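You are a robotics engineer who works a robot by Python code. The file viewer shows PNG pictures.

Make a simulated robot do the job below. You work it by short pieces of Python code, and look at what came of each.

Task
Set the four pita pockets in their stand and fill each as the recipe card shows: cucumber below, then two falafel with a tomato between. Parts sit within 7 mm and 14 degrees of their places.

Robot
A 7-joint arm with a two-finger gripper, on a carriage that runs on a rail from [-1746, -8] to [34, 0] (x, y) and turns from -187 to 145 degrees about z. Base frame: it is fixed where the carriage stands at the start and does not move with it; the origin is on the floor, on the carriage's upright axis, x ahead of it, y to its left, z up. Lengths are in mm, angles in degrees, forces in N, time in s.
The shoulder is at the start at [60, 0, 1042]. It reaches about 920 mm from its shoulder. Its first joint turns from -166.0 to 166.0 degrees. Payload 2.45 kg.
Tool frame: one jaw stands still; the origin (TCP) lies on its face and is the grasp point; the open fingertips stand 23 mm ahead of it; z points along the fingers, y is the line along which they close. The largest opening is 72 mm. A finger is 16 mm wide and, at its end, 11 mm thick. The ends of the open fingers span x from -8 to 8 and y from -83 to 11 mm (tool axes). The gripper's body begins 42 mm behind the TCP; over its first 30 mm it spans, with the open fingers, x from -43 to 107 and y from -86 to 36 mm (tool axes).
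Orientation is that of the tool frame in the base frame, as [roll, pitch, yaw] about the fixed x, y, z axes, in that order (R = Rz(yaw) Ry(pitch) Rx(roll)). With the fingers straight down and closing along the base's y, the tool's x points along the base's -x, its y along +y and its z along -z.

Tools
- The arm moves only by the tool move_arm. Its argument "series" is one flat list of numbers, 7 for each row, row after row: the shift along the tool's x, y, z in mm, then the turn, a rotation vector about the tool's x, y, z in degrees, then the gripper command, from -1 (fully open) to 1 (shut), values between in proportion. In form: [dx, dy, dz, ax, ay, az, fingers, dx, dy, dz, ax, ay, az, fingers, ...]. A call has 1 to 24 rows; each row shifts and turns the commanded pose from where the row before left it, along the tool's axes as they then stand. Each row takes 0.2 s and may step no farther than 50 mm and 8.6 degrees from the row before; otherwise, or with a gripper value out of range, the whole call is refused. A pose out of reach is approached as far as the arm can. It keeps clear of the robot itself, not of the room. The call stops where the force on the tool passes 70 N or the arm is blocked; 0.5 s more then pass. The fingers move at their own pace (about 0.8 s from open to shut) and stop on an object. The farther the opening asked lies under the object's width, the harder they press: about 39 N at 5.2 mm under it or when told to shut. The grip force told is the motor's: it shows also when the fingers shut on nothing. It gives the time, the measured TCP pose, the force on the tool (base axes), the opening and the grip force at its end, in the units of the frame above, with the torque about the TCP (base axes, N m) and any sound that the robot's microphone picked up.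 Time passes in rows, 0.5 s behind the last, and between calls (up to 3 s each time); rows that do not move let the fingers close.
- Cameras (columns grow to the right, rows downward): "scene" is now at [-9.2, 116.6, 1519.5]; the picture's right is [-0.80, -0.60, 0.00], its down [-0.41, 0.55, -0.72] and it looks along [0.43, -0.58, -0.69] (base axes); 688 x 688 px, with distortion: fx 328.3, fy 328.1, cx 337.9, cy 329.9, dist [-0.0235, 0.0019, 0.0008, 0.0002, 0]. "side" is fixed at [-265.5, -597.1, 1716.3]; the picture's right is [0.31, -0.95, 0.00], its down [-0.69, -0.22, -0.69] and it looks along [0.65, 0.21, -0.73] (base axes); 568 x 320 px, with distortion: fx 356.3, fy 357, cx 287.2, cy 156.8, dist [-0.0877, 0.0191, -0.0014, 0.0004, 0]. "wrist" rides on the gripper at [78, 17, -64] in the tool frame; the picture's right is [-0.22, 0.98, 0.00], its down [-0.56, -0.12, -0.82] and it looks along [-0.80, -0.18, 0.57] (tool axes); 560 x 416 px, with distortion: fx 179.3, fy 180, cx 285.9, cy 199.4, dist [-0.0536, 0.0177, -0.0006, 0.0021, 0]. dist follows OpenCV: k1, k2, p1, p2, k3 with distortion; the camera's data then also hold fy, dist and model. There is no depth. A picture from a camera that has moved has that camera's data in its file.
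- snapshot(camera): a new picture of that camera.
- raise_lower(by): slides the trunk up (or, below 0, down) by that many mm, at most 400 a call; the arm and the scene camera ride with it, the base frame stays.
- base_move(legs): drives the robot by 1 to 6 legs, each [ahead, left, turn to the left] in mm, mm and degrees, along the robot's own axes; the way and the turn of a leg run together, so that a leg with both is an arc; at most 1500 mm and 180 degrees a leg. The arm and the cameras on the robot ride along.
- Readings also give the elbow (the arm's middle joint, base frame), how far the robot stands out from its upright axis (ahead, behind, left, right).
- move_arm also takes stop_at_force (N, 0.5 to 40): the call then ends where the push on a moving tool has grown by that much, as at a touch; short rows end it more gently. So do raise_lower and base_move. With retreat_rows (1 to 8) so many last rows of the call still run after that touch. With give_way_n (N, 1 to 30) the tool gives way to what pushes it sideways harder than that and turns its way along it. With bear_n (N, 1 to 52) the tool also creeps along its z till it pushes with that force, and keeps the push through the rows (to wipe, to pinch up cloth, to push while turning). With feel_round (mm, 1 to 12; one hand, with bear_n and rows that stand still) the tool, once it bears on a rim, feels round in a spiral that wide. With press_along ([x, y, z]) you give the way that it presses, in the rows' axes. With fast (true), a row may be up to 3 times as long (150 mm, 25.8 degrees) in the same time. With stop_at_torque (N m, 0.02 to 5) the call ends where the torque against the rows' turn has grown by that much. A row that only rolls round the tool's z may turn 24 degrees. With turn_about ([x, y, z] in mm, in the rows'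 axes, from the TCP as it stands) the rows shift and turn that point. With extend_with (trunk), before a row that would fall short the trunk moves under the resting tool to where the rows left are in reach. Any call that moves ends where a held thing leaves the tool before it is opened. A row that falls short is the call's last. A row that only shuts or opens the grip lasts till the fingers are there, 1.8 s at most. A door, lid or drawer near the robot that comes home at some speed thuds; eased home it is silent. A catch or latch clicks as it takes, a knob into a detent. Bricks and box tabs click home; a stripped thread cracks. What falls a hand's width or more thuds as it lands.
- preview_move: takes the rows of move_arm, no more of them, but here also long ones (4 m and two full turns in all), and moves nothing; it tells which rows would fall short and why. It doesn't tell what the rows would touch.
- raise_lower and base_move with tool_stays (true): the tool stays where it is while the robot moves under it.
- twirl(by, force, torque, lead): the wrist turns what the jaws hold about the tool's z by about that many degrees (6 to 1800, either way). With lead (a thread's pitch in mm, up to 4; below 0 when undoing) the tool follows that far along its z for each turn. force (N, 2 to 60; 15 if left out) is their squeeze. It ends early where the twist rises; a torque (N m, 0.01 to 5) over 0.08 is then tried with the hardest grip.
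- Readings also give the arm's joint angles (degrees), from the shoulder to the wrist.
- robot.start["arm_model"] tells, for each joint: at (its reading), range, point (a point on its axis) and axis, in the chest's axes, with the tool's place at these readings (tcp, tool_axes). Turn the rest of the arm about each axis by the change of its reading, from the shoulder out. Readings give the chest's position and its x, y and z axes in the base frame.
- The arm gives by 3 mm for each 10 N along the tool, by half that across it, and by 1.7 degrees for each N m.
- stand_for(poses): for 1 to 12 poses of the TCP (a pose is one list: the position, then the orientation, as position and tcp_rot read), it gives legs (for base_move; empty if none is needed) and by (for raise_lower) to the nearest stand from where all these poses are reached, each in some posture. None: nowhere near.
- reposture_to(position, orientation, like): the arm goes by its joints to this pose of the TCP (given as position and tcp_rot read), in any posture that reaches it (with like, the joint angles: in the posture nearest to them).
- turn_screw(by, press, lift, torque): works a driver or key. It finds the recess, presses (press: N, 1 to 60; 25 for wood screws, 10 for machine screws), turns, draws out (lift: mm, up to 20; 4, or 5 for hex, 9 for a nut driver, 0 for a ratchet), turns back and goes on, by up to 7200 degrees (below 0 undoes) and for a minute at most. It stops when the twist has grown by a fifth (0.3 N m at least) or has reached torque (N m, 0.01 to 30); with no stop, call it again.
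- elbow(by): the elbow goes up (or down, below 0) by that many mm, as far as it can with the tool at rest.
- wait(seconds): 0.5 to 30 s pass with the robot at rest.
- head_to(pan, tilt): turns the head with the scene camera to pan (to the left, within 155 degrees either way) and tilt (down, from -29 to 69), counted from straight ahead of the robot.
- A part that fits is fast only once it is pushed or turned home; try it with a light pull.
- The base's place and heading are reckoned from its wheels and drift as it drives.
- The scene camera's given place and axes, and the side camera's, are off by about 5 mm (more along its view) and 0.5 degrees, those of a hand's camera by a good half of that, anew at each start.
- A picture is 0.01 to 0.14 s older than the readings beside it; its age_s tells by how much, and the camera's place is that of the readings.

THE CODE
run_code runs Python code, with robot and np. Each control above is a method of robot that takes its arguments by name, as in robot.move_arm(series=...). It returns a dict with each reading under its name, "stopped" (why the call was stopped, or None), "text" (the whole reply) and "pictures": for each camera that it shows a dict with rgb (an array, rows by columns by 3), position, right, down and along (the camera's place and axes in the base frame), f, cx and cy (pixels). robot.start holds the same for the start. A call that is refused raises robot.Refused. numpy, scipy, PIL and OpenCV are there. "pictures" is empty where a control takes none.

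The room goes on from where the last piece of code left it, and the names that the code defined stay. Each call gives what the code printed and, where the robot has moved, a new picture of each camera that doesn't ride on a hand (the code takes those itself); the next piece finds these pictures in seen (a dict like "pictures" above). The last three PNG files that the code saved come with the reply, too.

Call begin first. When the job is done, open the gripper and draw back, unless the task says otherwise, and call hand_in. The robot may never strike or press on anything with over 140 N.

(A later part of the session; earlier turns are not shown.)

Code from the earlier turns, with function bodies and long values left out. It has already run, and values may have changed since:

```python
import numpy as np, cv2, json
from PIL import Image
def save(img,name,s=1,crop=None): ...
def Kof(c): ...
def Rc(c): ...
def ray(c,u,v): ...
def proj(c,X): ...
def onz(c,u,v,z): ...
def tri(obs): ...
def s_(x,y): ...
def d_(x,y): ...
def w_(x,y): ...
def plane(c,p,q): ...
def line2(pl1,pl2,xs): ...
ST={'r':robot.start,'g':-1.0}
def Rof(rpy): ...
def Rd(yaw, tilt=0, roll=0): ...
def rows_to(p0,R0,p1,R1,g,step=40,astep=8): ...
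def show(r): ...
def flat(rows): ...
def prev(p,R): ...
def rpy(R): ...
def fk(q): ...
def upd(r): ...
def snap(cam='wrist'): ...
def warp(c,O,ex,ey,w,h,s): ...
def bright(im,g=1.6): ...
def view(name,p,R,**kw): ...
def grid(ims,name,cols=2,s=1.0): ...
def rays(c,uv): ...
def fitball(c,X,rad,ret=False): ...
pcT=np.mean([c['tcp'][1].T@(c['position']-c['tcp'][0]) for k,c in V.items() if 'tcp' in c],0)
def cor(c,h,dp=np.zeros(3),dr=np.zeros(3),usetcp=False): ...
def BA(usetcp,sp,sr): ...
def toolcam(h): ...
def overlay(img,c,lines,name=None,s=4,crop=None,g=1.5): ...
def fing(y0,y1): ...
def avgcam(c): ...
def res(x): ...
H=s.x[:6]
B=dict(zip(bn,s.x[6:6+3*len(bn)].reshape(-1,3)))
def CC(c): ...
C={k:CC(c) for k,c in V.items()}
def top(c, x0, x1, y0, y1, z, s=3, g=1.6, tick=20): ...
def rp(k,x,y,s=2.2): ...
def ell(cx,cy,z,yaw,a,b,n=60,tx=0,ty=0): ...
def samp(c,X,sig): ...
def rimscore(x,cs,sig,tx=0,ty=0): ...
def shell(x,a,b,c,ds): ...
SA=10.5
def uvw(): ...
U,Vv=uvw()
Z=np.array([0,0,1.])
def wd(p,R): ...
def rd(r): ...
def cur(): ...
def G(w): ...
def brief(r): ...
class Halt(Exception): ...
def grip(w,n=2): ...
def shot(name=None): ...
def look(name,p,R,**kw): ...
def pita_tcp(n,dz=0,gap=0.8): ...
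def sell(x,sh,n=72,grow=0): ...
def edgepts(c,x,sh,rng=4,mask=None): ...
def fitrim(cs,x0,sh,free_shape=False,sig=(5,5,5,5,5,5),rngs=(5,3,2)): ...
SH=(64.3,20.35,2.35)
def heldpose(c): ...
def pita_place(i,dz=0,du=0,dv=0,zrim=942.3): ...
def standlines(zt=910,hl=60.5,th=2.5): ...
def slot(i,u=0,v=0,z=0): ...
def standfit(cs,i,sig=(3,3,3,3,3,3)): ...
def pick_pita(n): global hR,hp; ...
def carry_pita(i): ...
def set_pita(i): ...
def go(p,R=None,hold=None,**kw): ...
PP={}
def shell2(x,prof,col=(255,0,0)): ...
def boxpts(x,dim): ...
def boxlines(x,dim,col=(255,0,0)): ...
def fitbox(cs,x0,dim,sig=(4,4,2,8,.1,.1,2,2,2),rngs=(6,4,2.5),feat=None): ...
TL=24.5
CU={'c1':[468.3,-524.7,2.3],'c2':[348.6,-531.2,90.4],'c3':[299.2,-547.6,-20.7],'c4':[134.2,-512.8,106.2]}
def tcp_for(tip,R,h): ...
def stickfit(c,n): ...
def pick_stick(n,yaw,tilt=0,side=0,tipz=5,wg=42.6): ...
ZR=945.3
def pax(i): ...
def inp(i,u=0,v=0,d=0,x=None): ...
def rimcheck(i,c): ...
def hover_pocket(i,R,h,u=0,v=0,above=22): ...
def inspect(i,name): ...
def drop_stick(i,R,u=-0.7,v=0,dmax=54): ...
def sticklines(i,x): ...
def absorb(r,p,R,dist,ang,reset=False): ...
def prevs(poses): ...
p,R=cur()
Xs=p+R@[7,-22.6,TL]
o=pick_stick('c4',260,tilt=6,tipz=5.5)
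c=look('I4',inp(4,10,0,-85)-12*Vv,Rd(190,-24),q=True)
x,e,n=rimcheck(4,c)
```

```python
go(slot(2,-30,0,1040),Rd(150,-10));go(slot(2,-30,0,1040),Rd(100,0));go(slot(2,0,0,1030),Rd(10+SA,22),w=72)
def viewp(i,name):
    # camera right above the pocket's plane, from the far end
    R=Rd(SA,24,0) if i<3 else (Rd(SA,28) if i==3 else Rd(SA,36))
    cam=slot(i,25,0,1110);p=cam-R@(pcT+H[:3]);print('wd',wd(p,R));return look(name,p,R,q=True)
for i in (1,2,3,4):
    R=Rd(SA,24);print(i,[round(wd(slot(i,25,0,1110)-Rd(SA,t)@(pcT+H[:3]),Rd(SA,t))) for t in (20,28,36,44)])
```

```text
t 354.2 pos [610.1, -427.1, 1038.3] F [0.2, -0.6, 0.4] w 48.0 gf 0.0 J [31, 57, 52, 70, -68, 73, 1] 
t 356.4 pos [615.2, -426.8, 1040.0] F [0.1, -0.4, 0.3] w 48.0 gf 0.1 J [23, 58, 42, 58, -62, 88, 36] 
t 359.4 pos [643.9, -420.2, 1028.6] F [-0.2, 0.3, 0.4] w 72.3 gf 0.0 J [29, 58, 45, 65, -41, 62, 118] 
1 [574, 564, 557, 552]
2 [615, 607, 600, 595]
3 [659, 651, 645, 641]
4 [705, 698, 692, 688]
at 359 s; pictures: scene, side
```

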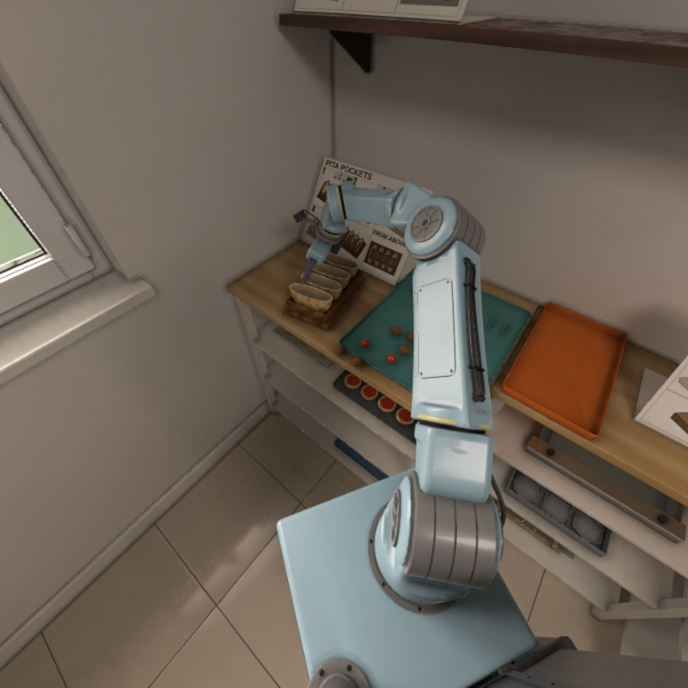

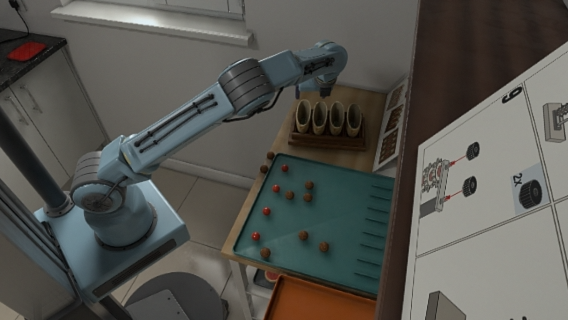

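```python
def viewp(i,name=None,u=0,z=1095,v=0):
    R=Rd(SA,28);cam=slot(i,u,v,z);p=cam-R@(pcT+H[:3]);return look(name or 'V%d'%i,p,R,q=True,w=72)
def ptop(c,i,d,s=8,g=2.2,marks=()):
    O=slot(i,-72,27,ZR-d);im=bright(warp(c,O,U,-Vv,144,54,s),g)
    for u in range(-70,71,10): cv2.line(im,(int((u+72)*s),0),(int((u+72)*s),10 if u else 22),(0,255,255),1);cv2.putText(im,str(u),(int((u+72)*s)+2,22),0,0.4,(255,255,0),1)
    for m in marks:
        if len(m)==3: cv2.circle(im,(int((m[0]+72)*s),int((27-m[1])*s)),int(m[2]*s),(0,255,0),1,cv2.LINE_AA)
        else: cv2.rectangle(im,(int((m[0]-22.5+72)*s),int((27-m[1]-6)*s)),(int((m[0]+22.5+72)*s),int((27-m[1]+6)*s)),(255,0,0),1)
    return im
def pitafit(c,i,upd=True):
    x,_,e,n=fitrim([c],PP[i],SH,sig=(4,4,.7,2,.3,.3),rngs=(6,4,2));d=x[:3]-slot(i)
    print('pita',i,'u,v,z',np.array([d@U,d@Vv,d[2]]),'yaw',round(x[3]-SA,1),round(e,2),n)
    if upd and n>30 and e<0.6: PP[i][:2]=x[:2];PP[i][3]=x[3]
    return x
ims=[]
for i in (1,2,3,4):
    c=viewp(i);pitafit(c,i);ims.append(ptop(c,i,49,7,2.6,[(0,0)]))
grid(ims,'g.png',1)
```

```text
pita 1 u,v,z [ -0.41   1.24 944.67] yaw 1.7 0.14 52
pita 2 u,v,z [ -2.28   2.83 944.94] yaw -0.5 0.13 53
pita 3 u,v,z [  1.47   1.11 945.28] yaw 0.2 0.14 49
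pita 4 u,v,z [  3.38   1.03 945.3 ] yaw -0.7 0.15 50
at 363 s; pictures: scene, side, g.png
```

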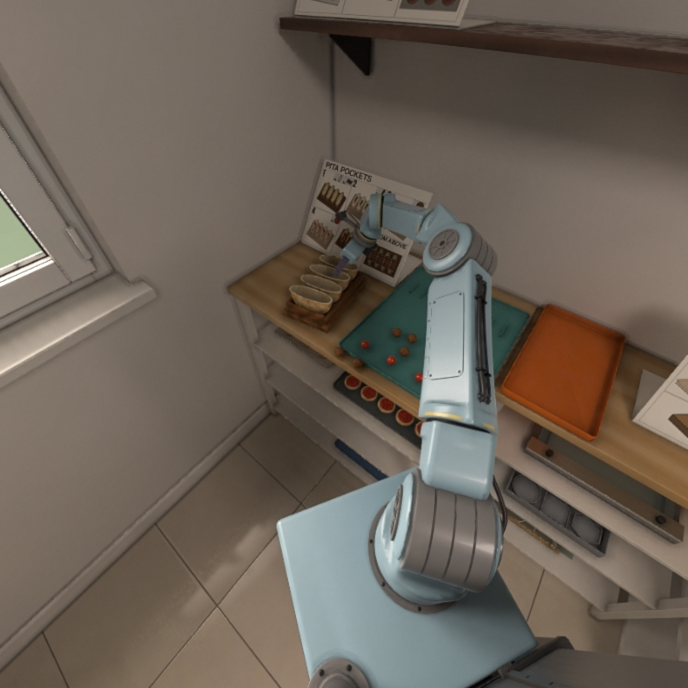

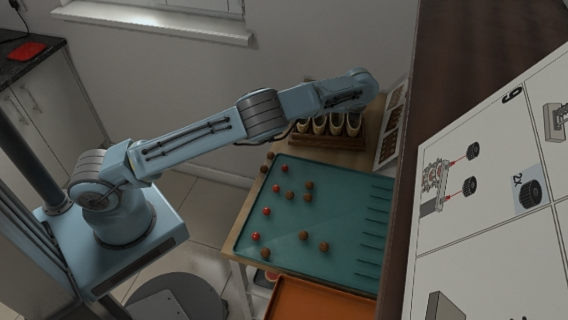

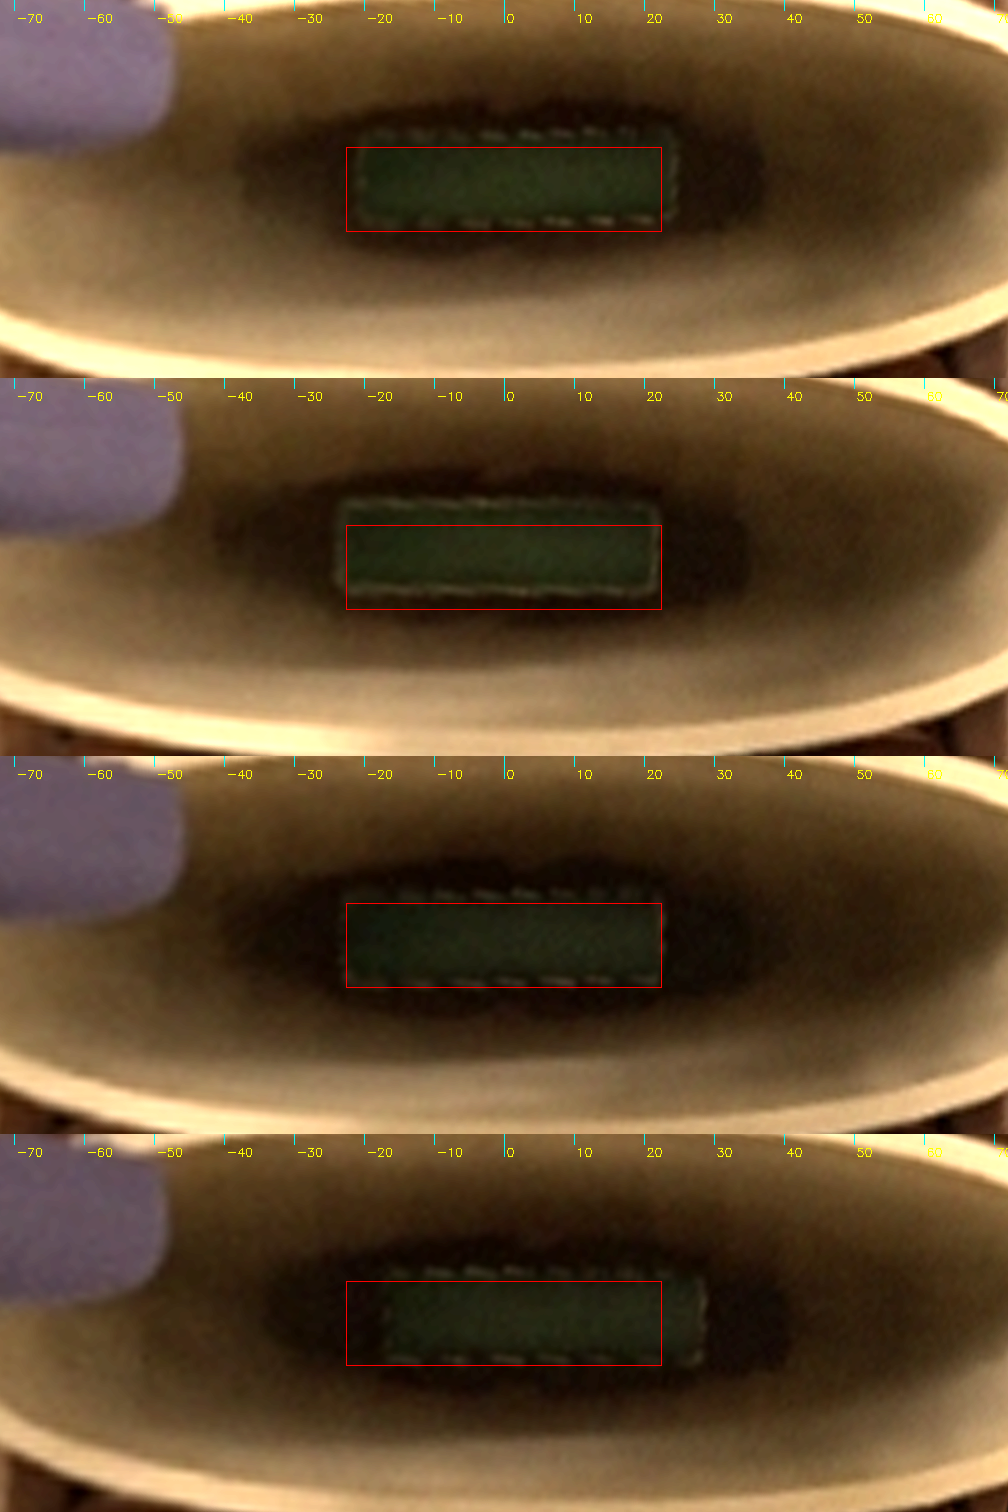

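```python
pu,pv=pax(4)
for t in (28,32,36):
    R=Rd(PP[4][3],t,1.5);print(t,wd(tcp_for(inp(4,0,-25.0,15),R,0),R),wd(tcp_for(inp(4,0,-28,-25),R,0),R))
R=Rd(PP[4][3],35,1.5)
go(tcp_for(inp(4,-10,-20,-35),R,0),R,w=17)
c=look('n4',tcp_for(inp(4,0,-28.5,-15),R,0),R)
x,e,n=rimcheck(4,c)
overlay(c['rgb'],c,[(sell(x,SH),(255,0,0))],'w.png',3.5,(120,0,440,260),1.6);
```

```text
28 735.4885212409195 739.9378475344331
32 728.7971188455967 732.8947182616372
36 722.6005260590781 726.2903163333359
t 364.5 pos [644.6, -558.2, 1000.9] F [0.6, -0.1, -0.1] w 17.0 gf 0.6 J [31, 74, 48, 36, -36, 69, 104] 
t 365.4 pos [655.9, -561.5, 980.4] F [0.4, -0.3, 0.0] w 17.0 gf 0.1 J [28, 78, 47, 28, -36, 72, 101] 
rim 4 du,dv,dz [-0.36 -0.95 -0.84] dyaw 0.1 0.13 61
at 365 s; pictures: scene, side, w.png
```

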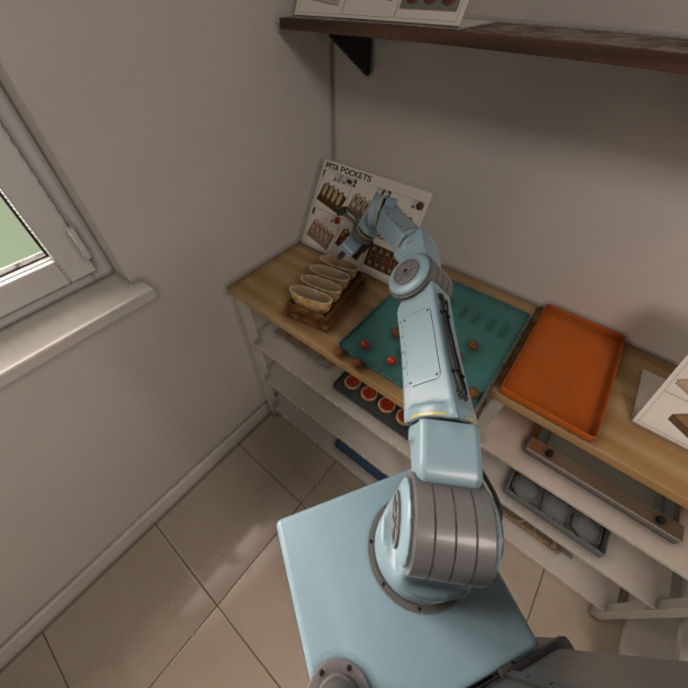

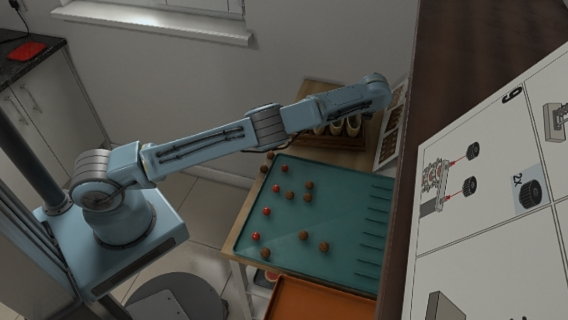

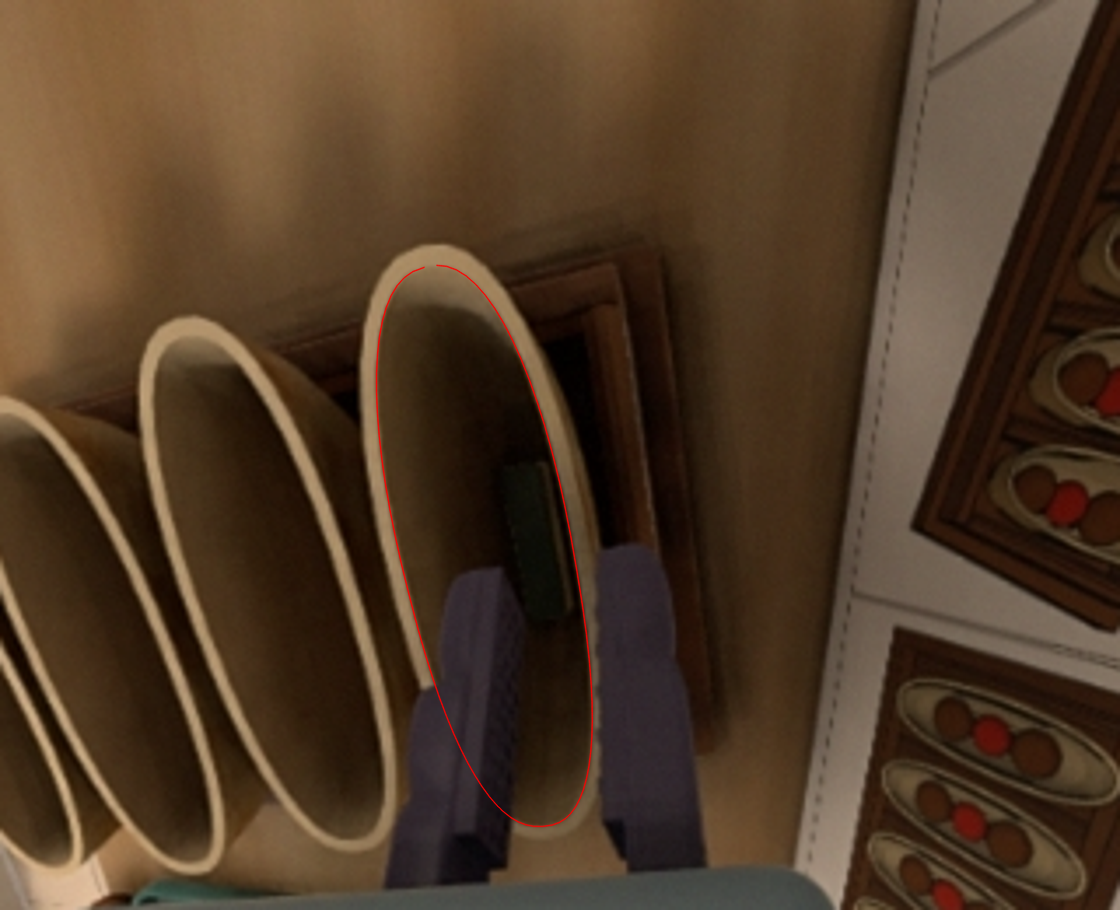

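```python
r=go(tcp_for(inp(4,0,-28,14,x),R,0),R,step=6,stop_at_force=3);assert not r['stopped']
go(tcp_for(inp(4,0,-24.3,14,x),R,0),R,step=2)
grip(8,2);r=grip(1.5,4);print(r['moment'])
p,_=cur()
def rel(dp,step=35,**kw):
    p,R=cur();return go(p+np.array(dp,float),R,step=step,**kw)
rel(1.5*Z-0.7*U,step=1);rel(-3.4*U,step=1);r=rel(-3*Z,step=1,stop_at_force=2)
grip(14,3);rel(-3*Vv,step=2,q=True);rel(40*Z-10*U,step=12)
go(slot(4,-50,0,1010),Rd(SA,28),q=True)
c=viewp(4);pitafit(c,4);grid([ptop(c,4,49,7,2.6,[(0,0)])],'g.png',1)
```

```text
t 367.0 pos [658.8, -562.3, 952.9] F [1.2, -0.3, 0.0] w 17.0 gf 0.0 J [27, 81, 47, 25, -36, 71, 100] 
t 368.1 pos [657.8, -558.5, 953.0] F [0.1, 1.0, 0.4] w 17.0 gf 0.1 J [28, 80, 47, 30, -35, 68, 102] 
t 368.9 pos [657.7, -558.5, 953.0] F [-0.8, -0.3, 0.4] w 8.1 gf 0.0 J [28, 80, 47, 30, -35, 68, 102] 
t 370.5 pos [657.6, -558.2, 953.5] F [0.6, 0.4, 0.8] w 4.5 gf 36.9 J [28, 80, 47, 30, -35, 68, 102] 
[0.05, 0.01, 0.04]
t 371.4 pos [654.9, -557.9, 953.8] F [-1.3, -0.7, -0.4] w 4.5 gf 36.6 J [29, 79, 47, 31, -35, 67, 102] 
t 372.7 pos [652.5, -559.9, 953.8] F [-0.6, 0.4, 0.3] w 4.5 gf 36.7 J [29, 79, 47, 32, -35, 67, 102] 
t 373.9 pos [652.9, -557.9, 954.0] F [0.0, 1.3, 0.0] w 4.5 gf 36.6 J [29, 79, 47, 32, -35, 66, 103] STOP stopped in row 3: the force on the tool changed by as much as was asked; the commanded pose now lies on the row's line, as far along as the tool got
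   err [0.59 1.12 3.53] [ 0.09 -0.07  0.14]
t 374.9 pos [652.9, -557.9, 954.0] F [0.5, -0.4, -0.2] w 14.0 gf 0.1 J [29, 79, 47, 32, -35, 66, 103] 
t 377.1 pos [644.6, -563.4, 994.5] F [-0.4, 0.1, -0.8] w 14.0 gf 0.1 J [30, 76, 46, 32, -34, 70, 102] 
pita 4 u,v,z [ -2.44  -0.84 945.17] yaw 1.6 0.13 54
at 379 s; pictures: scene, side, g.png
```

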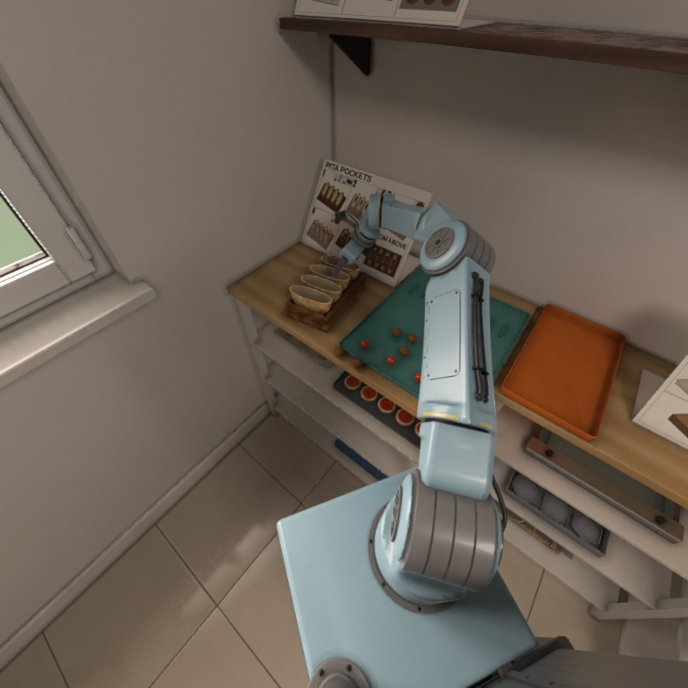

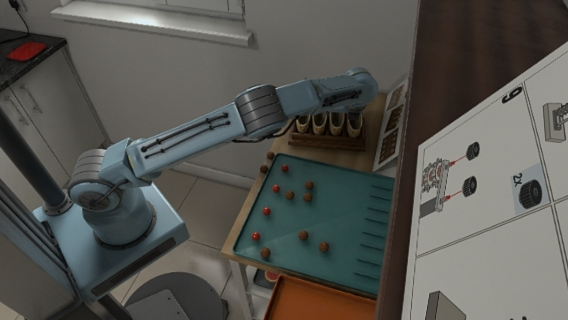

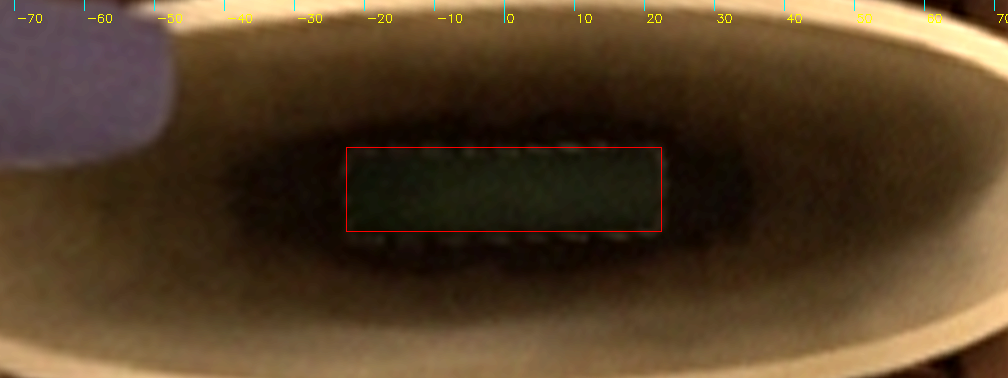

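```python
for b in B: B[b]=B[b]+[0.6,0.5,0]
RAD={'t':11.4,'f':13.2}
def pick_ball(b,yaw,below=4,squeeze=1.9,fit=True,zsafe=985,gap=3.5):
    X=np.array(B[b],float);rad=RAD[b[0]];R=Rd(yaw)
    p,_=cur();t=tcp_for(X+40*Z,R,rad+gap)
    if p[2]<zsafe-5: go([p[0],p[1],zsafe],q=True)
    go([t[0],t[1],max(zsafe,min(p[2],1005))],R,w=2*rad+2*gap+1,q=True)
    c=look(b+'a',t,R,q=True)
    overlay(c['rgb'],c,[([X],(255,255,0))],'hover.png',3,(170,40,400,220))
    if fit:
        o=fitball(c,X,rad);assert o is not None and o[2]<0.6,o
        Y=onz(c,*o[0],X[2]);print(b,'shift',Y-X,'r',round(np.sin(o[1])*np.linalg.norm(Y-c['position']),1))
        assert np.linalg.norm(Y-X)<4
        X=X+0.75*(Y-X)
    go(tcp_for(X+16*Z,R,rad+gap),R,q=True)
    r=go(tcp_for(X-below*Z,R,rad+gap),R,step=5,stop_at_force=2.5,q=True);assert not r['stopped']
    go(tcp_for(X-below*Z,R,rad+0.6),R,q=True)
    r=grip(2*rad-squeeze,4);assert r['grasp_force']>3
    rel(12*Z,step=6,q=True);r=rel(50*Z)
    assert r['grasp_force']>3
    c=shot(b+'h');p,R=cur();Xh=p+R@[0,-r['width']/2,TL-below]
    uv=proj(c,Xh)[0];o=overlay(c['rgb'],c,[([Xh],(255,255,0))],None,6,(230,120,330,210))
    cv2.circle(o,(int((uv[0]-229.5)*6),int((uv[1]-119.5)*6)),int(6*179.5*rad/np.linalg.norm(Xh-c['position'])),(0,255,0),1)
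    return o,r['width']
def tcp_ball(X,R,wd_,below=4): return np.array(X,float)+R@[0,wd_/2,-(TL-below)]
o,wb=pick_ball('f3',150);Image.fromarray(o).save('held.png')
```

```text
f3 shift [ 0.87 -0.66  0.  ] r 13.5
t 387.9 pos [397.7, -441.7, 895.4] F [-1.2, -0.1, 0.4] w 25.3 gf 5.1 J [54, 60, 49, 102, -76, 56, 10] 
t 389.5 pos [396.9, -442.3, 957.4] F [-0.4, -0.4, -0.4] w 25.3 gf 4.5 J [57, 54, 54, 102, -72, 62, 5]
at 390 s; pictures: scene, side, hover.png, held.png
```

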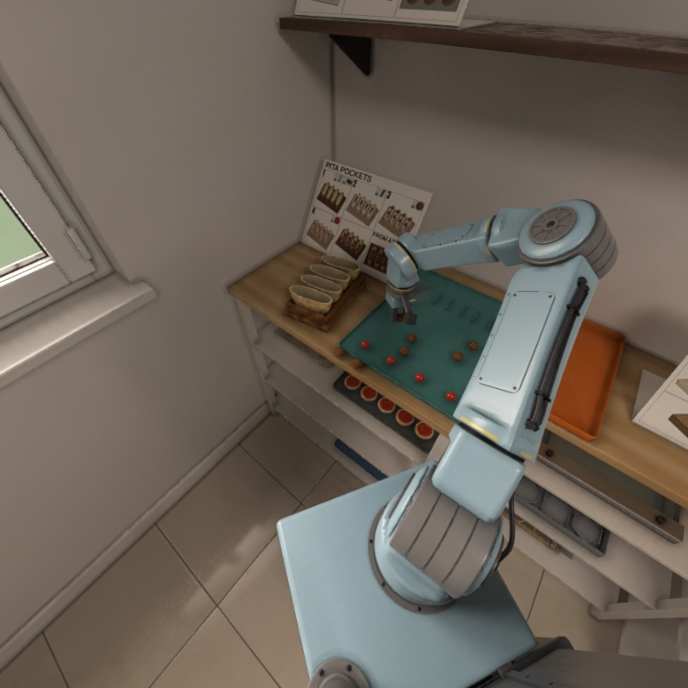

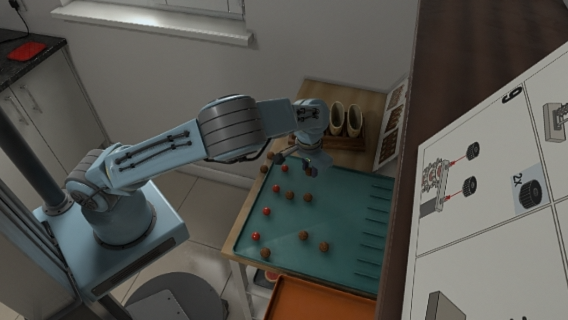

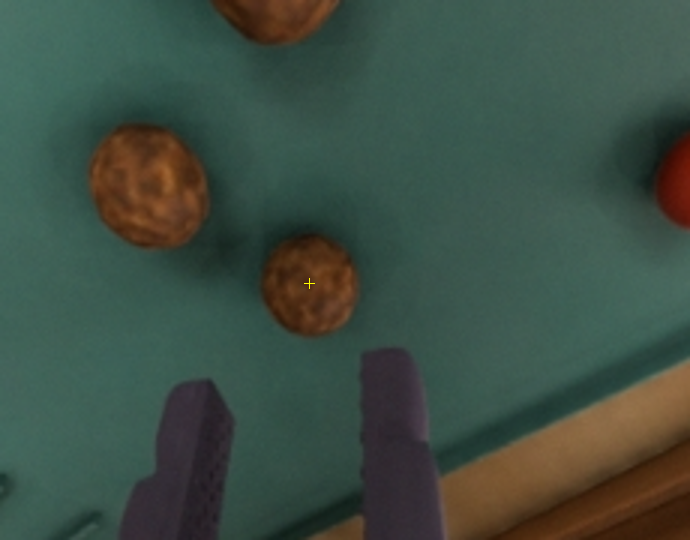

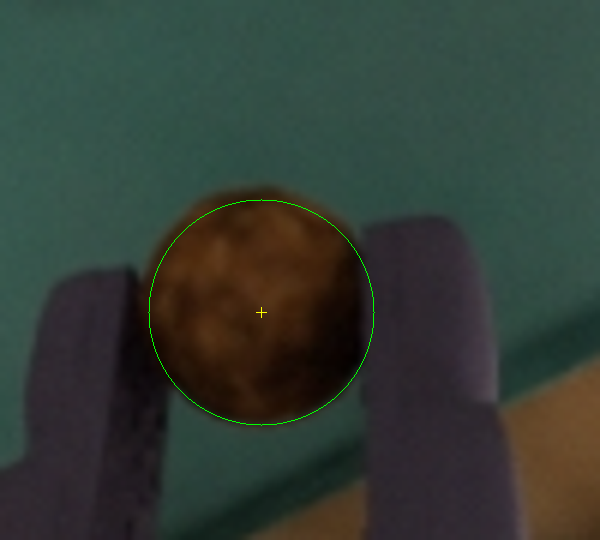

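```python
def place_ball(i,us,R,wb,v=0,dmax=38,below=4,dmin=28,opn=3.8,back=1.2,dfast=24):
    # us: place along the slot, from the slot's middle
    u=us-(PP[i][:3]-slot(i))@U
    p,R0=cur();go([p[0],p[1],max(p[2],1005)],q=True)
    t=tcp_ball(inp(i,u,v,-27),R,wb,below)
    go([t[0]-20,t[1]+15,1008],R,q=True)
    c=look('hov',t,R,q=True);x,e,n=rimcheck(i,c)
    overlay(c['rgb'],c,[(sell(x,SH),(255,0,0))],'hover.png',2.5,(80,0,480,240))
    assert n>25 and e<0.8 and np.linalg.norm(x[:2]-PP[i][:2])<4
    assert ST['r']['grasp_force']>2.5
    xm=(3*x+PP[i])/4
    r=go(tcp_ball(inp(i,u,v,dfast,xm),R,wb,below),R,step=8,stop_at_force=2.5,q=True);assert not r['stopped']
    r=go(tcp_ball(inp(i,u,v,dmax,xm),R,wb,below),R,step=1.2,stop_at_force=1.8)
    X=cur()[0]+R@[0,-wb/2,TL-below];d=ZR-X[2];print('ball depth',round(d,1),'u',round((X-slot(i))@U,1))
    assert d>dmin
    grip(r['width']+opn,4)
    p,_=cur();go(p+back*R[:,1]*[1,1,0]+2*Z,step=1,q=True);go(p+back*R[:,1]*[1,1,0]+16*Z,step=4,q=True);go(p+back*R[:,1]*[1,1,0]+75*Z,step=15,q=True)
def toview(i):
    p,R=cur();yaw=np.degrees(np.arctan2(R[1,0],R[0,0]))%360
    if yaw>150 and yaw<340:
        go(slot(min(i,3),-40,0,1030),Rd(190,-8),q=True);go(slot(min(i,3),-40,0,1030),Rd(100,-3),q=True)
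    go(slot(min(i,3),-40,0,1030),Rd(SA+20,20),q=True)
MK=[(25,0,13.2),(-25,0,13.2),(0,0,11.4)]
place_ball(1,23.5,Rd(90+PP[1][3]),wb,v=0.3)
toview(1);c=viewp(1);pitafit(c,1);grid([ptop(c,1,36,8,2.6,MK)],'g.png',1)
```

```text
err [ 1.73 -0.41  1.29] [0.03 0.23 0.26]
rim 1 du,dv,dz [-0.15  0.06 -0.56] dyaw 0.1 0.11 58
t 399.0 pos [668.0, -356.8, 929.6] F [0.4, 0.6, 0.5] w 25.3 gf 4.1 J [16, 68, 44, 60, -66, 77, 50] STOP stopped in row 12: the force on the tool changed by as much as was asked; the commanded pose now lies on the row's line, as far along as the tool got
   err [ 1.07 -0.13  1.8 ] [ 0.04 -0.2  -0.15]
ball depth 36.2 u 24.4
t 399.9 pos [668.0, -356.8, 929.7] F [0.3, -0.7, -0.6] w 29.2 gf 0.1 J [16, 68, 44, 60, -66, 77, 50] 
pita 1 u,v,z [  1.33   1.73 945.58] yaw 2.0 0.12 50
at 408 s; pictures: scene, side, hover.png, g.png
```

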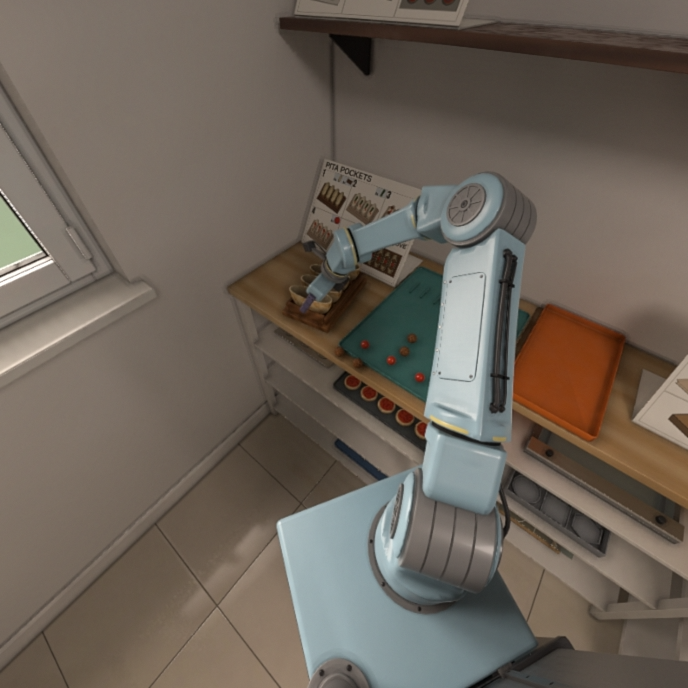

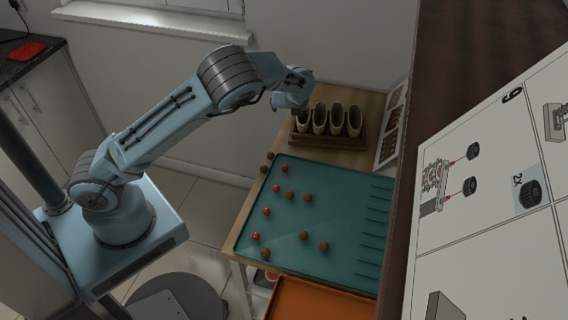

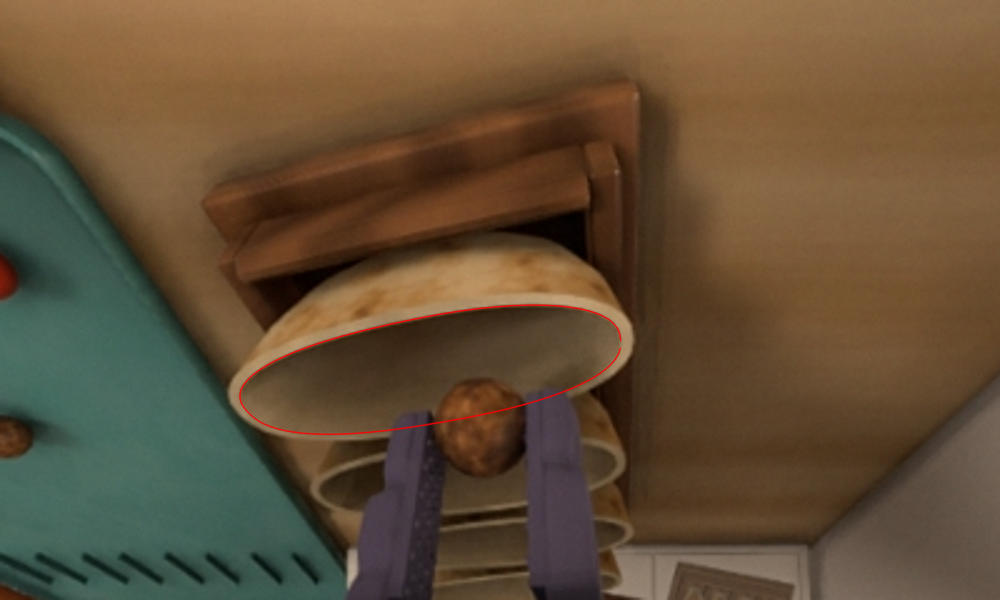

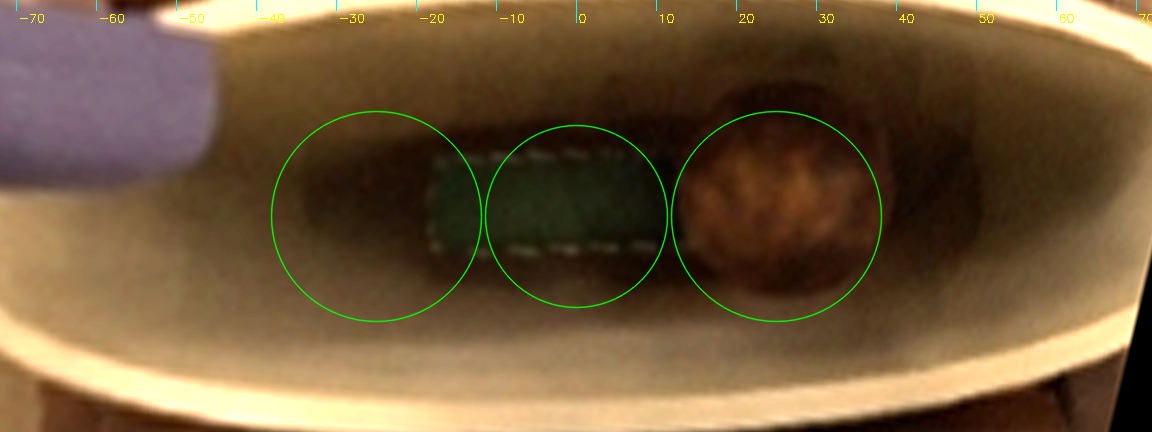

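```python
def totray(yaw):
    p,R=cur();y0=np.degrees(np.arctan2(R[1,0],R[0,0]))%360
    if y0>340:y0-=360
    go([p[0],p[1],max(p[2],1020)],q=True)
    if abs(yaw-y0)>150: go([540,-450,1020],Rd((yaw+y0)/2),q=True)
totray(200)
o,wb=pick_ball('f4',230,squeeze=2.6);Image.fromarray(o).save('held.png')
place_ball(1,-24,Rd(270+PP[1][3]),wb,v=0.3)
toview(1);c=viewp(1);pitafit(c,1);grid([ptop(c,1,36,8,2.6,MK)],'g.png',1)
```

```text
f4 shift [ 1.57 -0.02  0.  ] r 13.3
t 420.6 pos [335.9, -453.2, 896.0] F [0.3, -0.3, -0.2] w 25.3 gf 9.9 J [66, 62, 57, 108, -86, 61, -69] 
t 422.5 pos [333.0, -452.1, 960.8] F [0.8, 0.0, -0.7] w 25.3 gf 10.4 J [69, 57, 62, 108, -80, 66, -75] 
rim 1 du,dv,dz [-1.13 -0.16 -0.85] dyaw -0.1 0.1 61
t 431.5 pos [594.5, -372.1, 929.1] F [0.4, 0.4, 0.5] w 25.3 gf 10.2 J [32, 69, 60, 78, -84, 79, -121] 
ball depth 37.6 u -25.0
t 432.4 pos [594.5, -372.1, 929.1] F [0.2, 0.2, -0.4] w 29.2 gf 0.1 J [32, 69, 60, 78, -84, 79, -121] 
pita 1 u,v,z [ -0.46   1.02 945.  ] yaw -0.2 0.14 52
at 446 s; pictures: scene, side, held.png, hover.png, g.png
```

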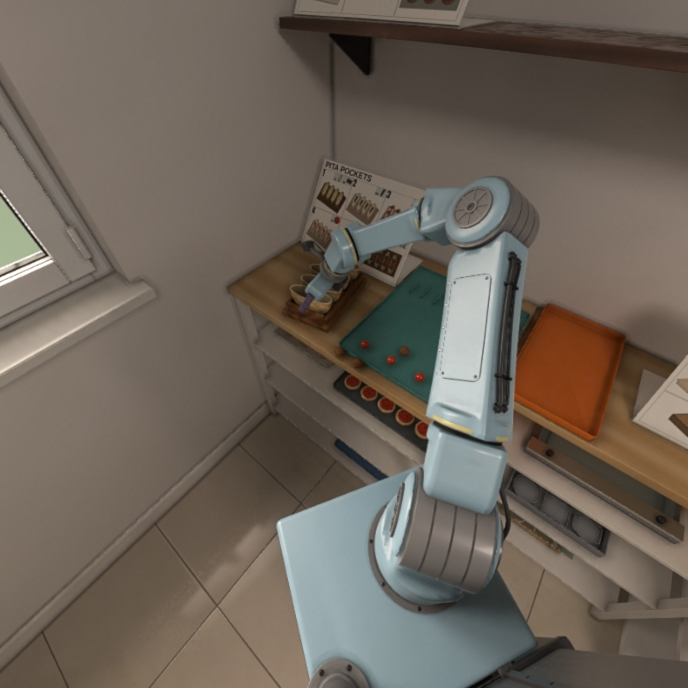

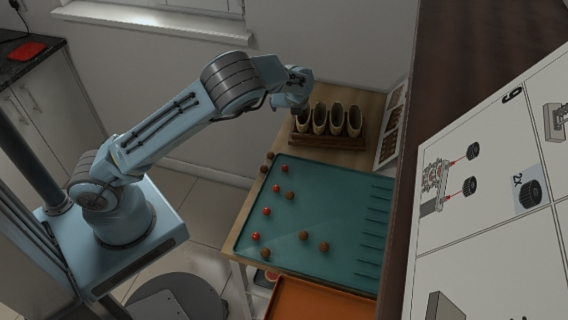

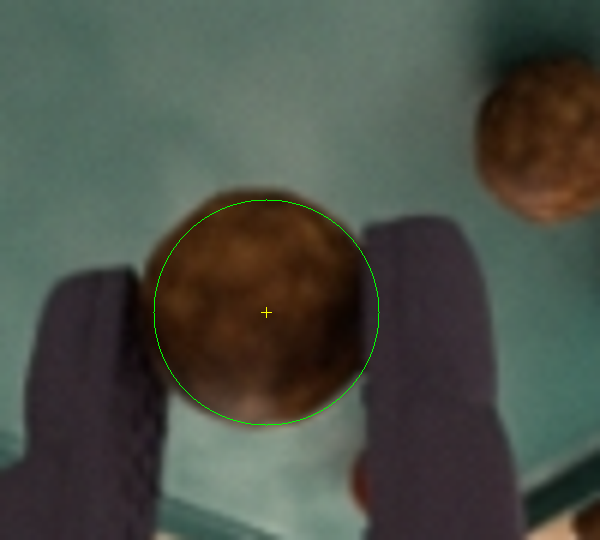

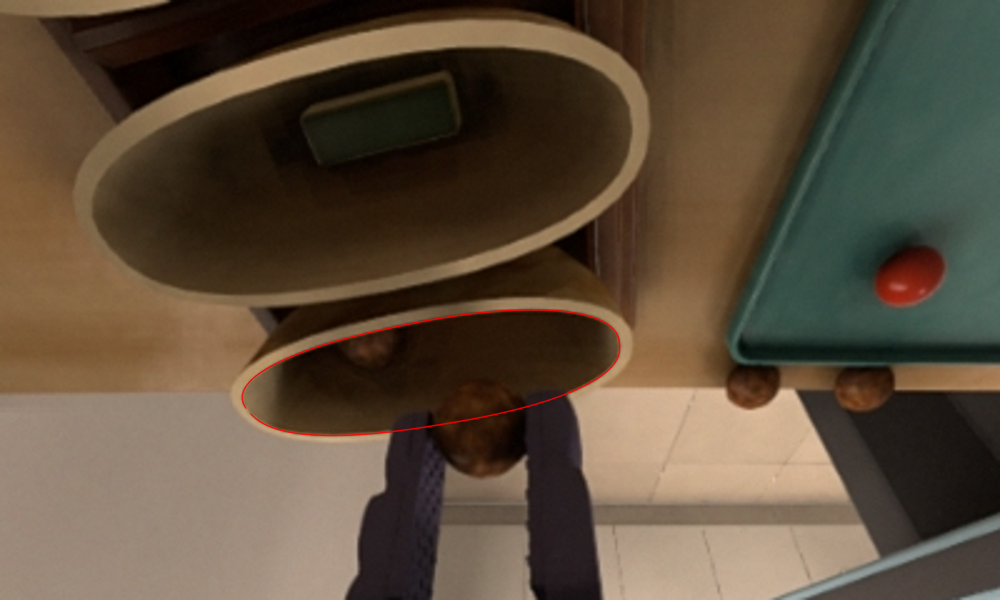

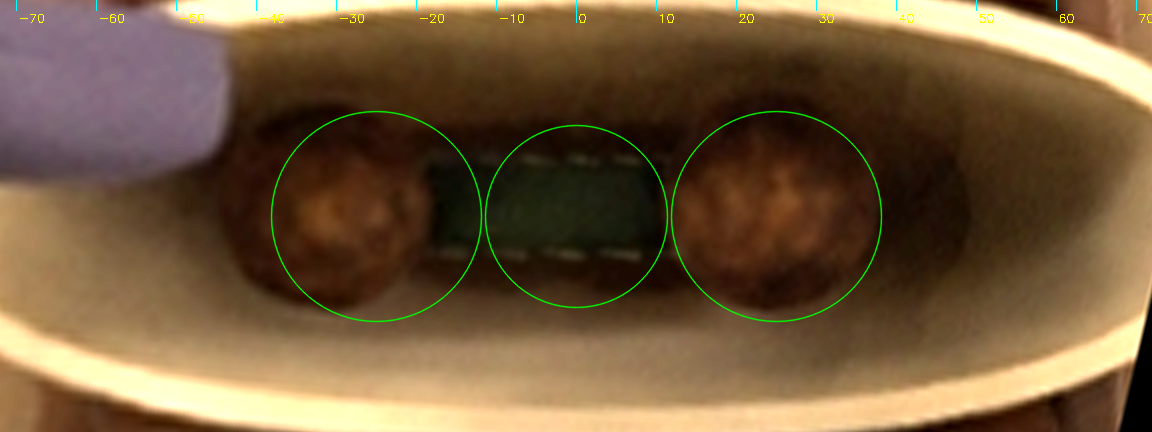

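```python
cs=[viewp(1,'R%d'%k,u=u,z=1090) for k,u in enumerate((-55,-20,25))]
for c in cs: pitafit(c,1,False)
grid([ptop(c,1,40,7,3.2,[(-32,0,13),(25,0,13)]) for c in cs],'g.png',1)
save(bright(cs[1]['rgb'],2.6),'w.png',6,(220,0,380,180))
```

```text
pita 1 u,v,z [ -0.47   1.79 944.89] yaw -0.1 0.1 37
pita 1 u,v,z [ -0.31   0.76 943.95] yaw -0.2 0.11 43
pita 1 u,v,z [ -1.99   0.45 944.24] yaw -0.2 0.15 57
at 449 s; pictures: scene, side, g.png, w.png
```

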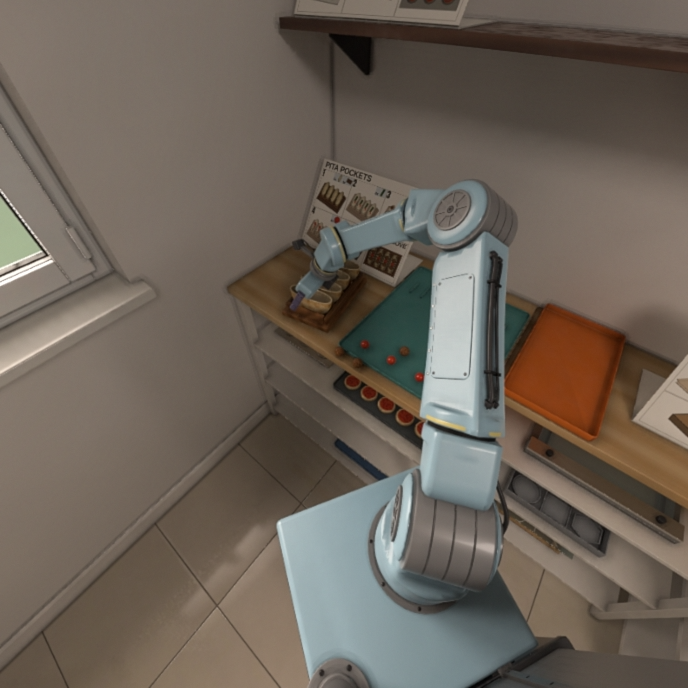

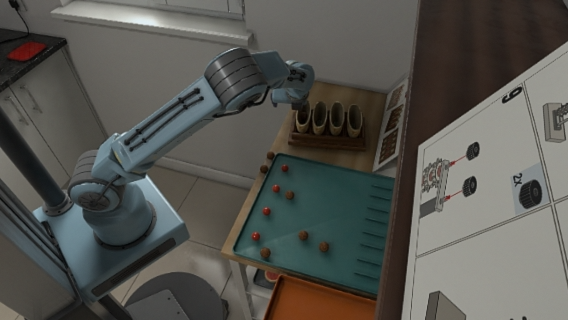

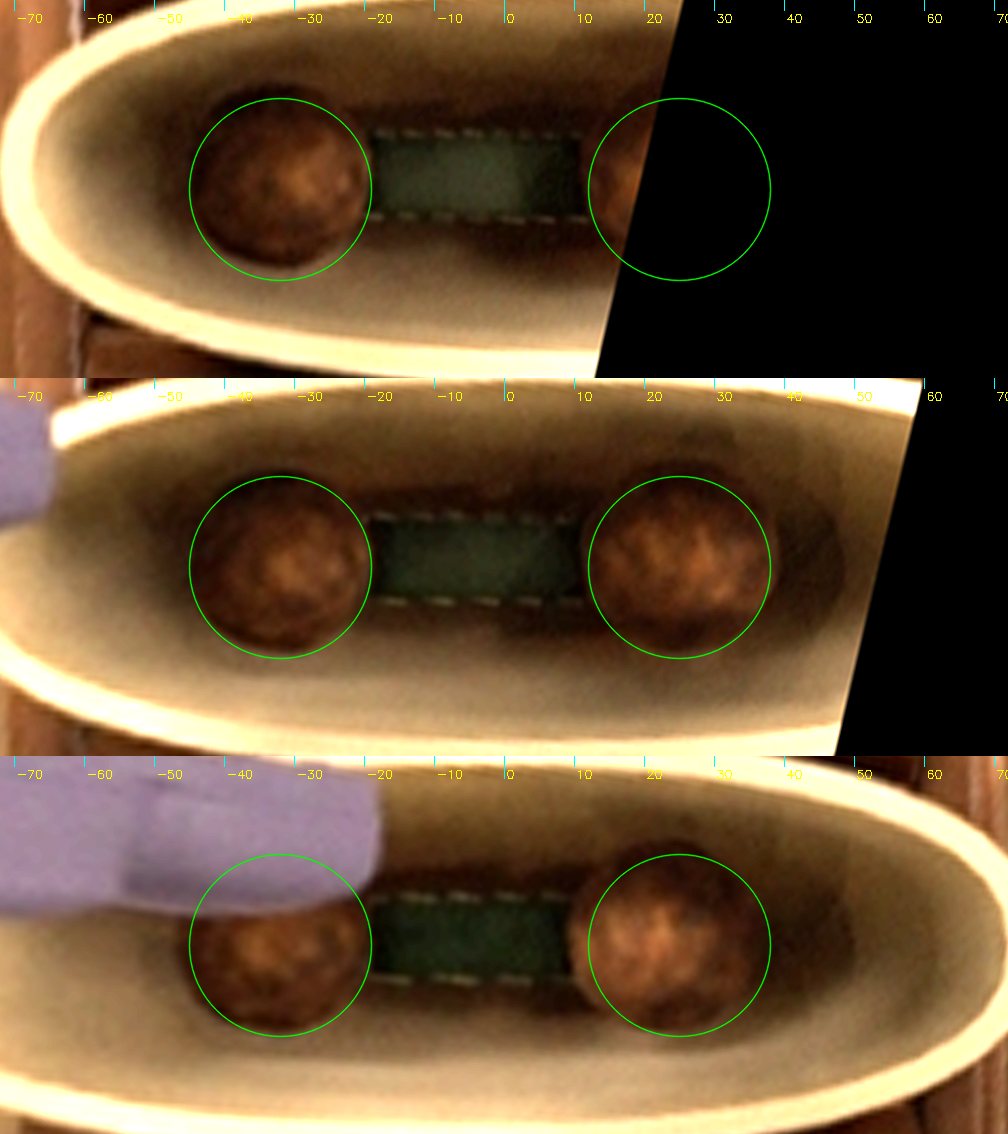

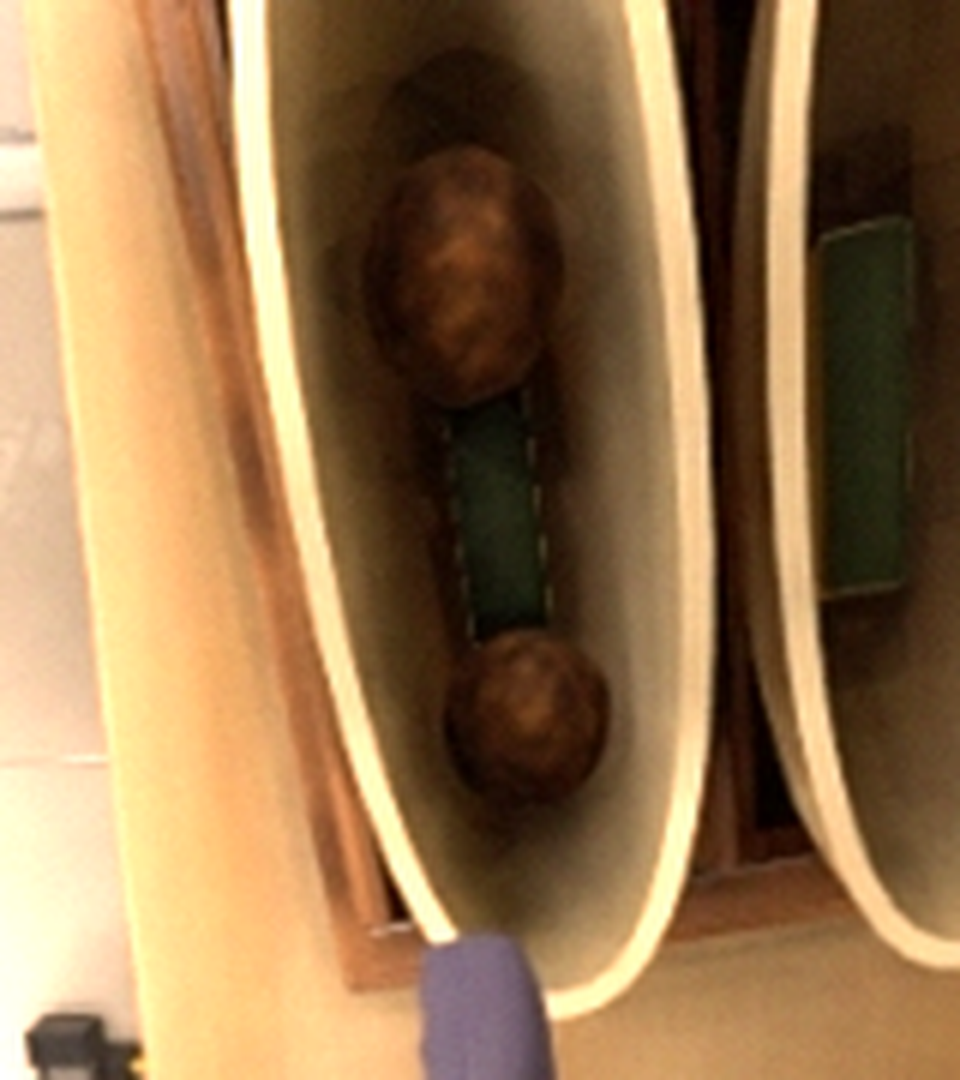

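```python
totray(150)
go([330,-560,1000],Rd(150),q=True)
ca=look('rb1',[300,-650,935],Rd(180),q=True);cb=look('rb2',[290,-650,935],Rd(95),q=True);cc=look('rb3',[290,-640,935],Rd(20),q=True)
grid([top(c,255,315,-690,-620,870,9,2,10) for c in (ca,cb,cc)],'g.png',3)
```

```text
at 462 s; pictures: scene, side, g.png
```

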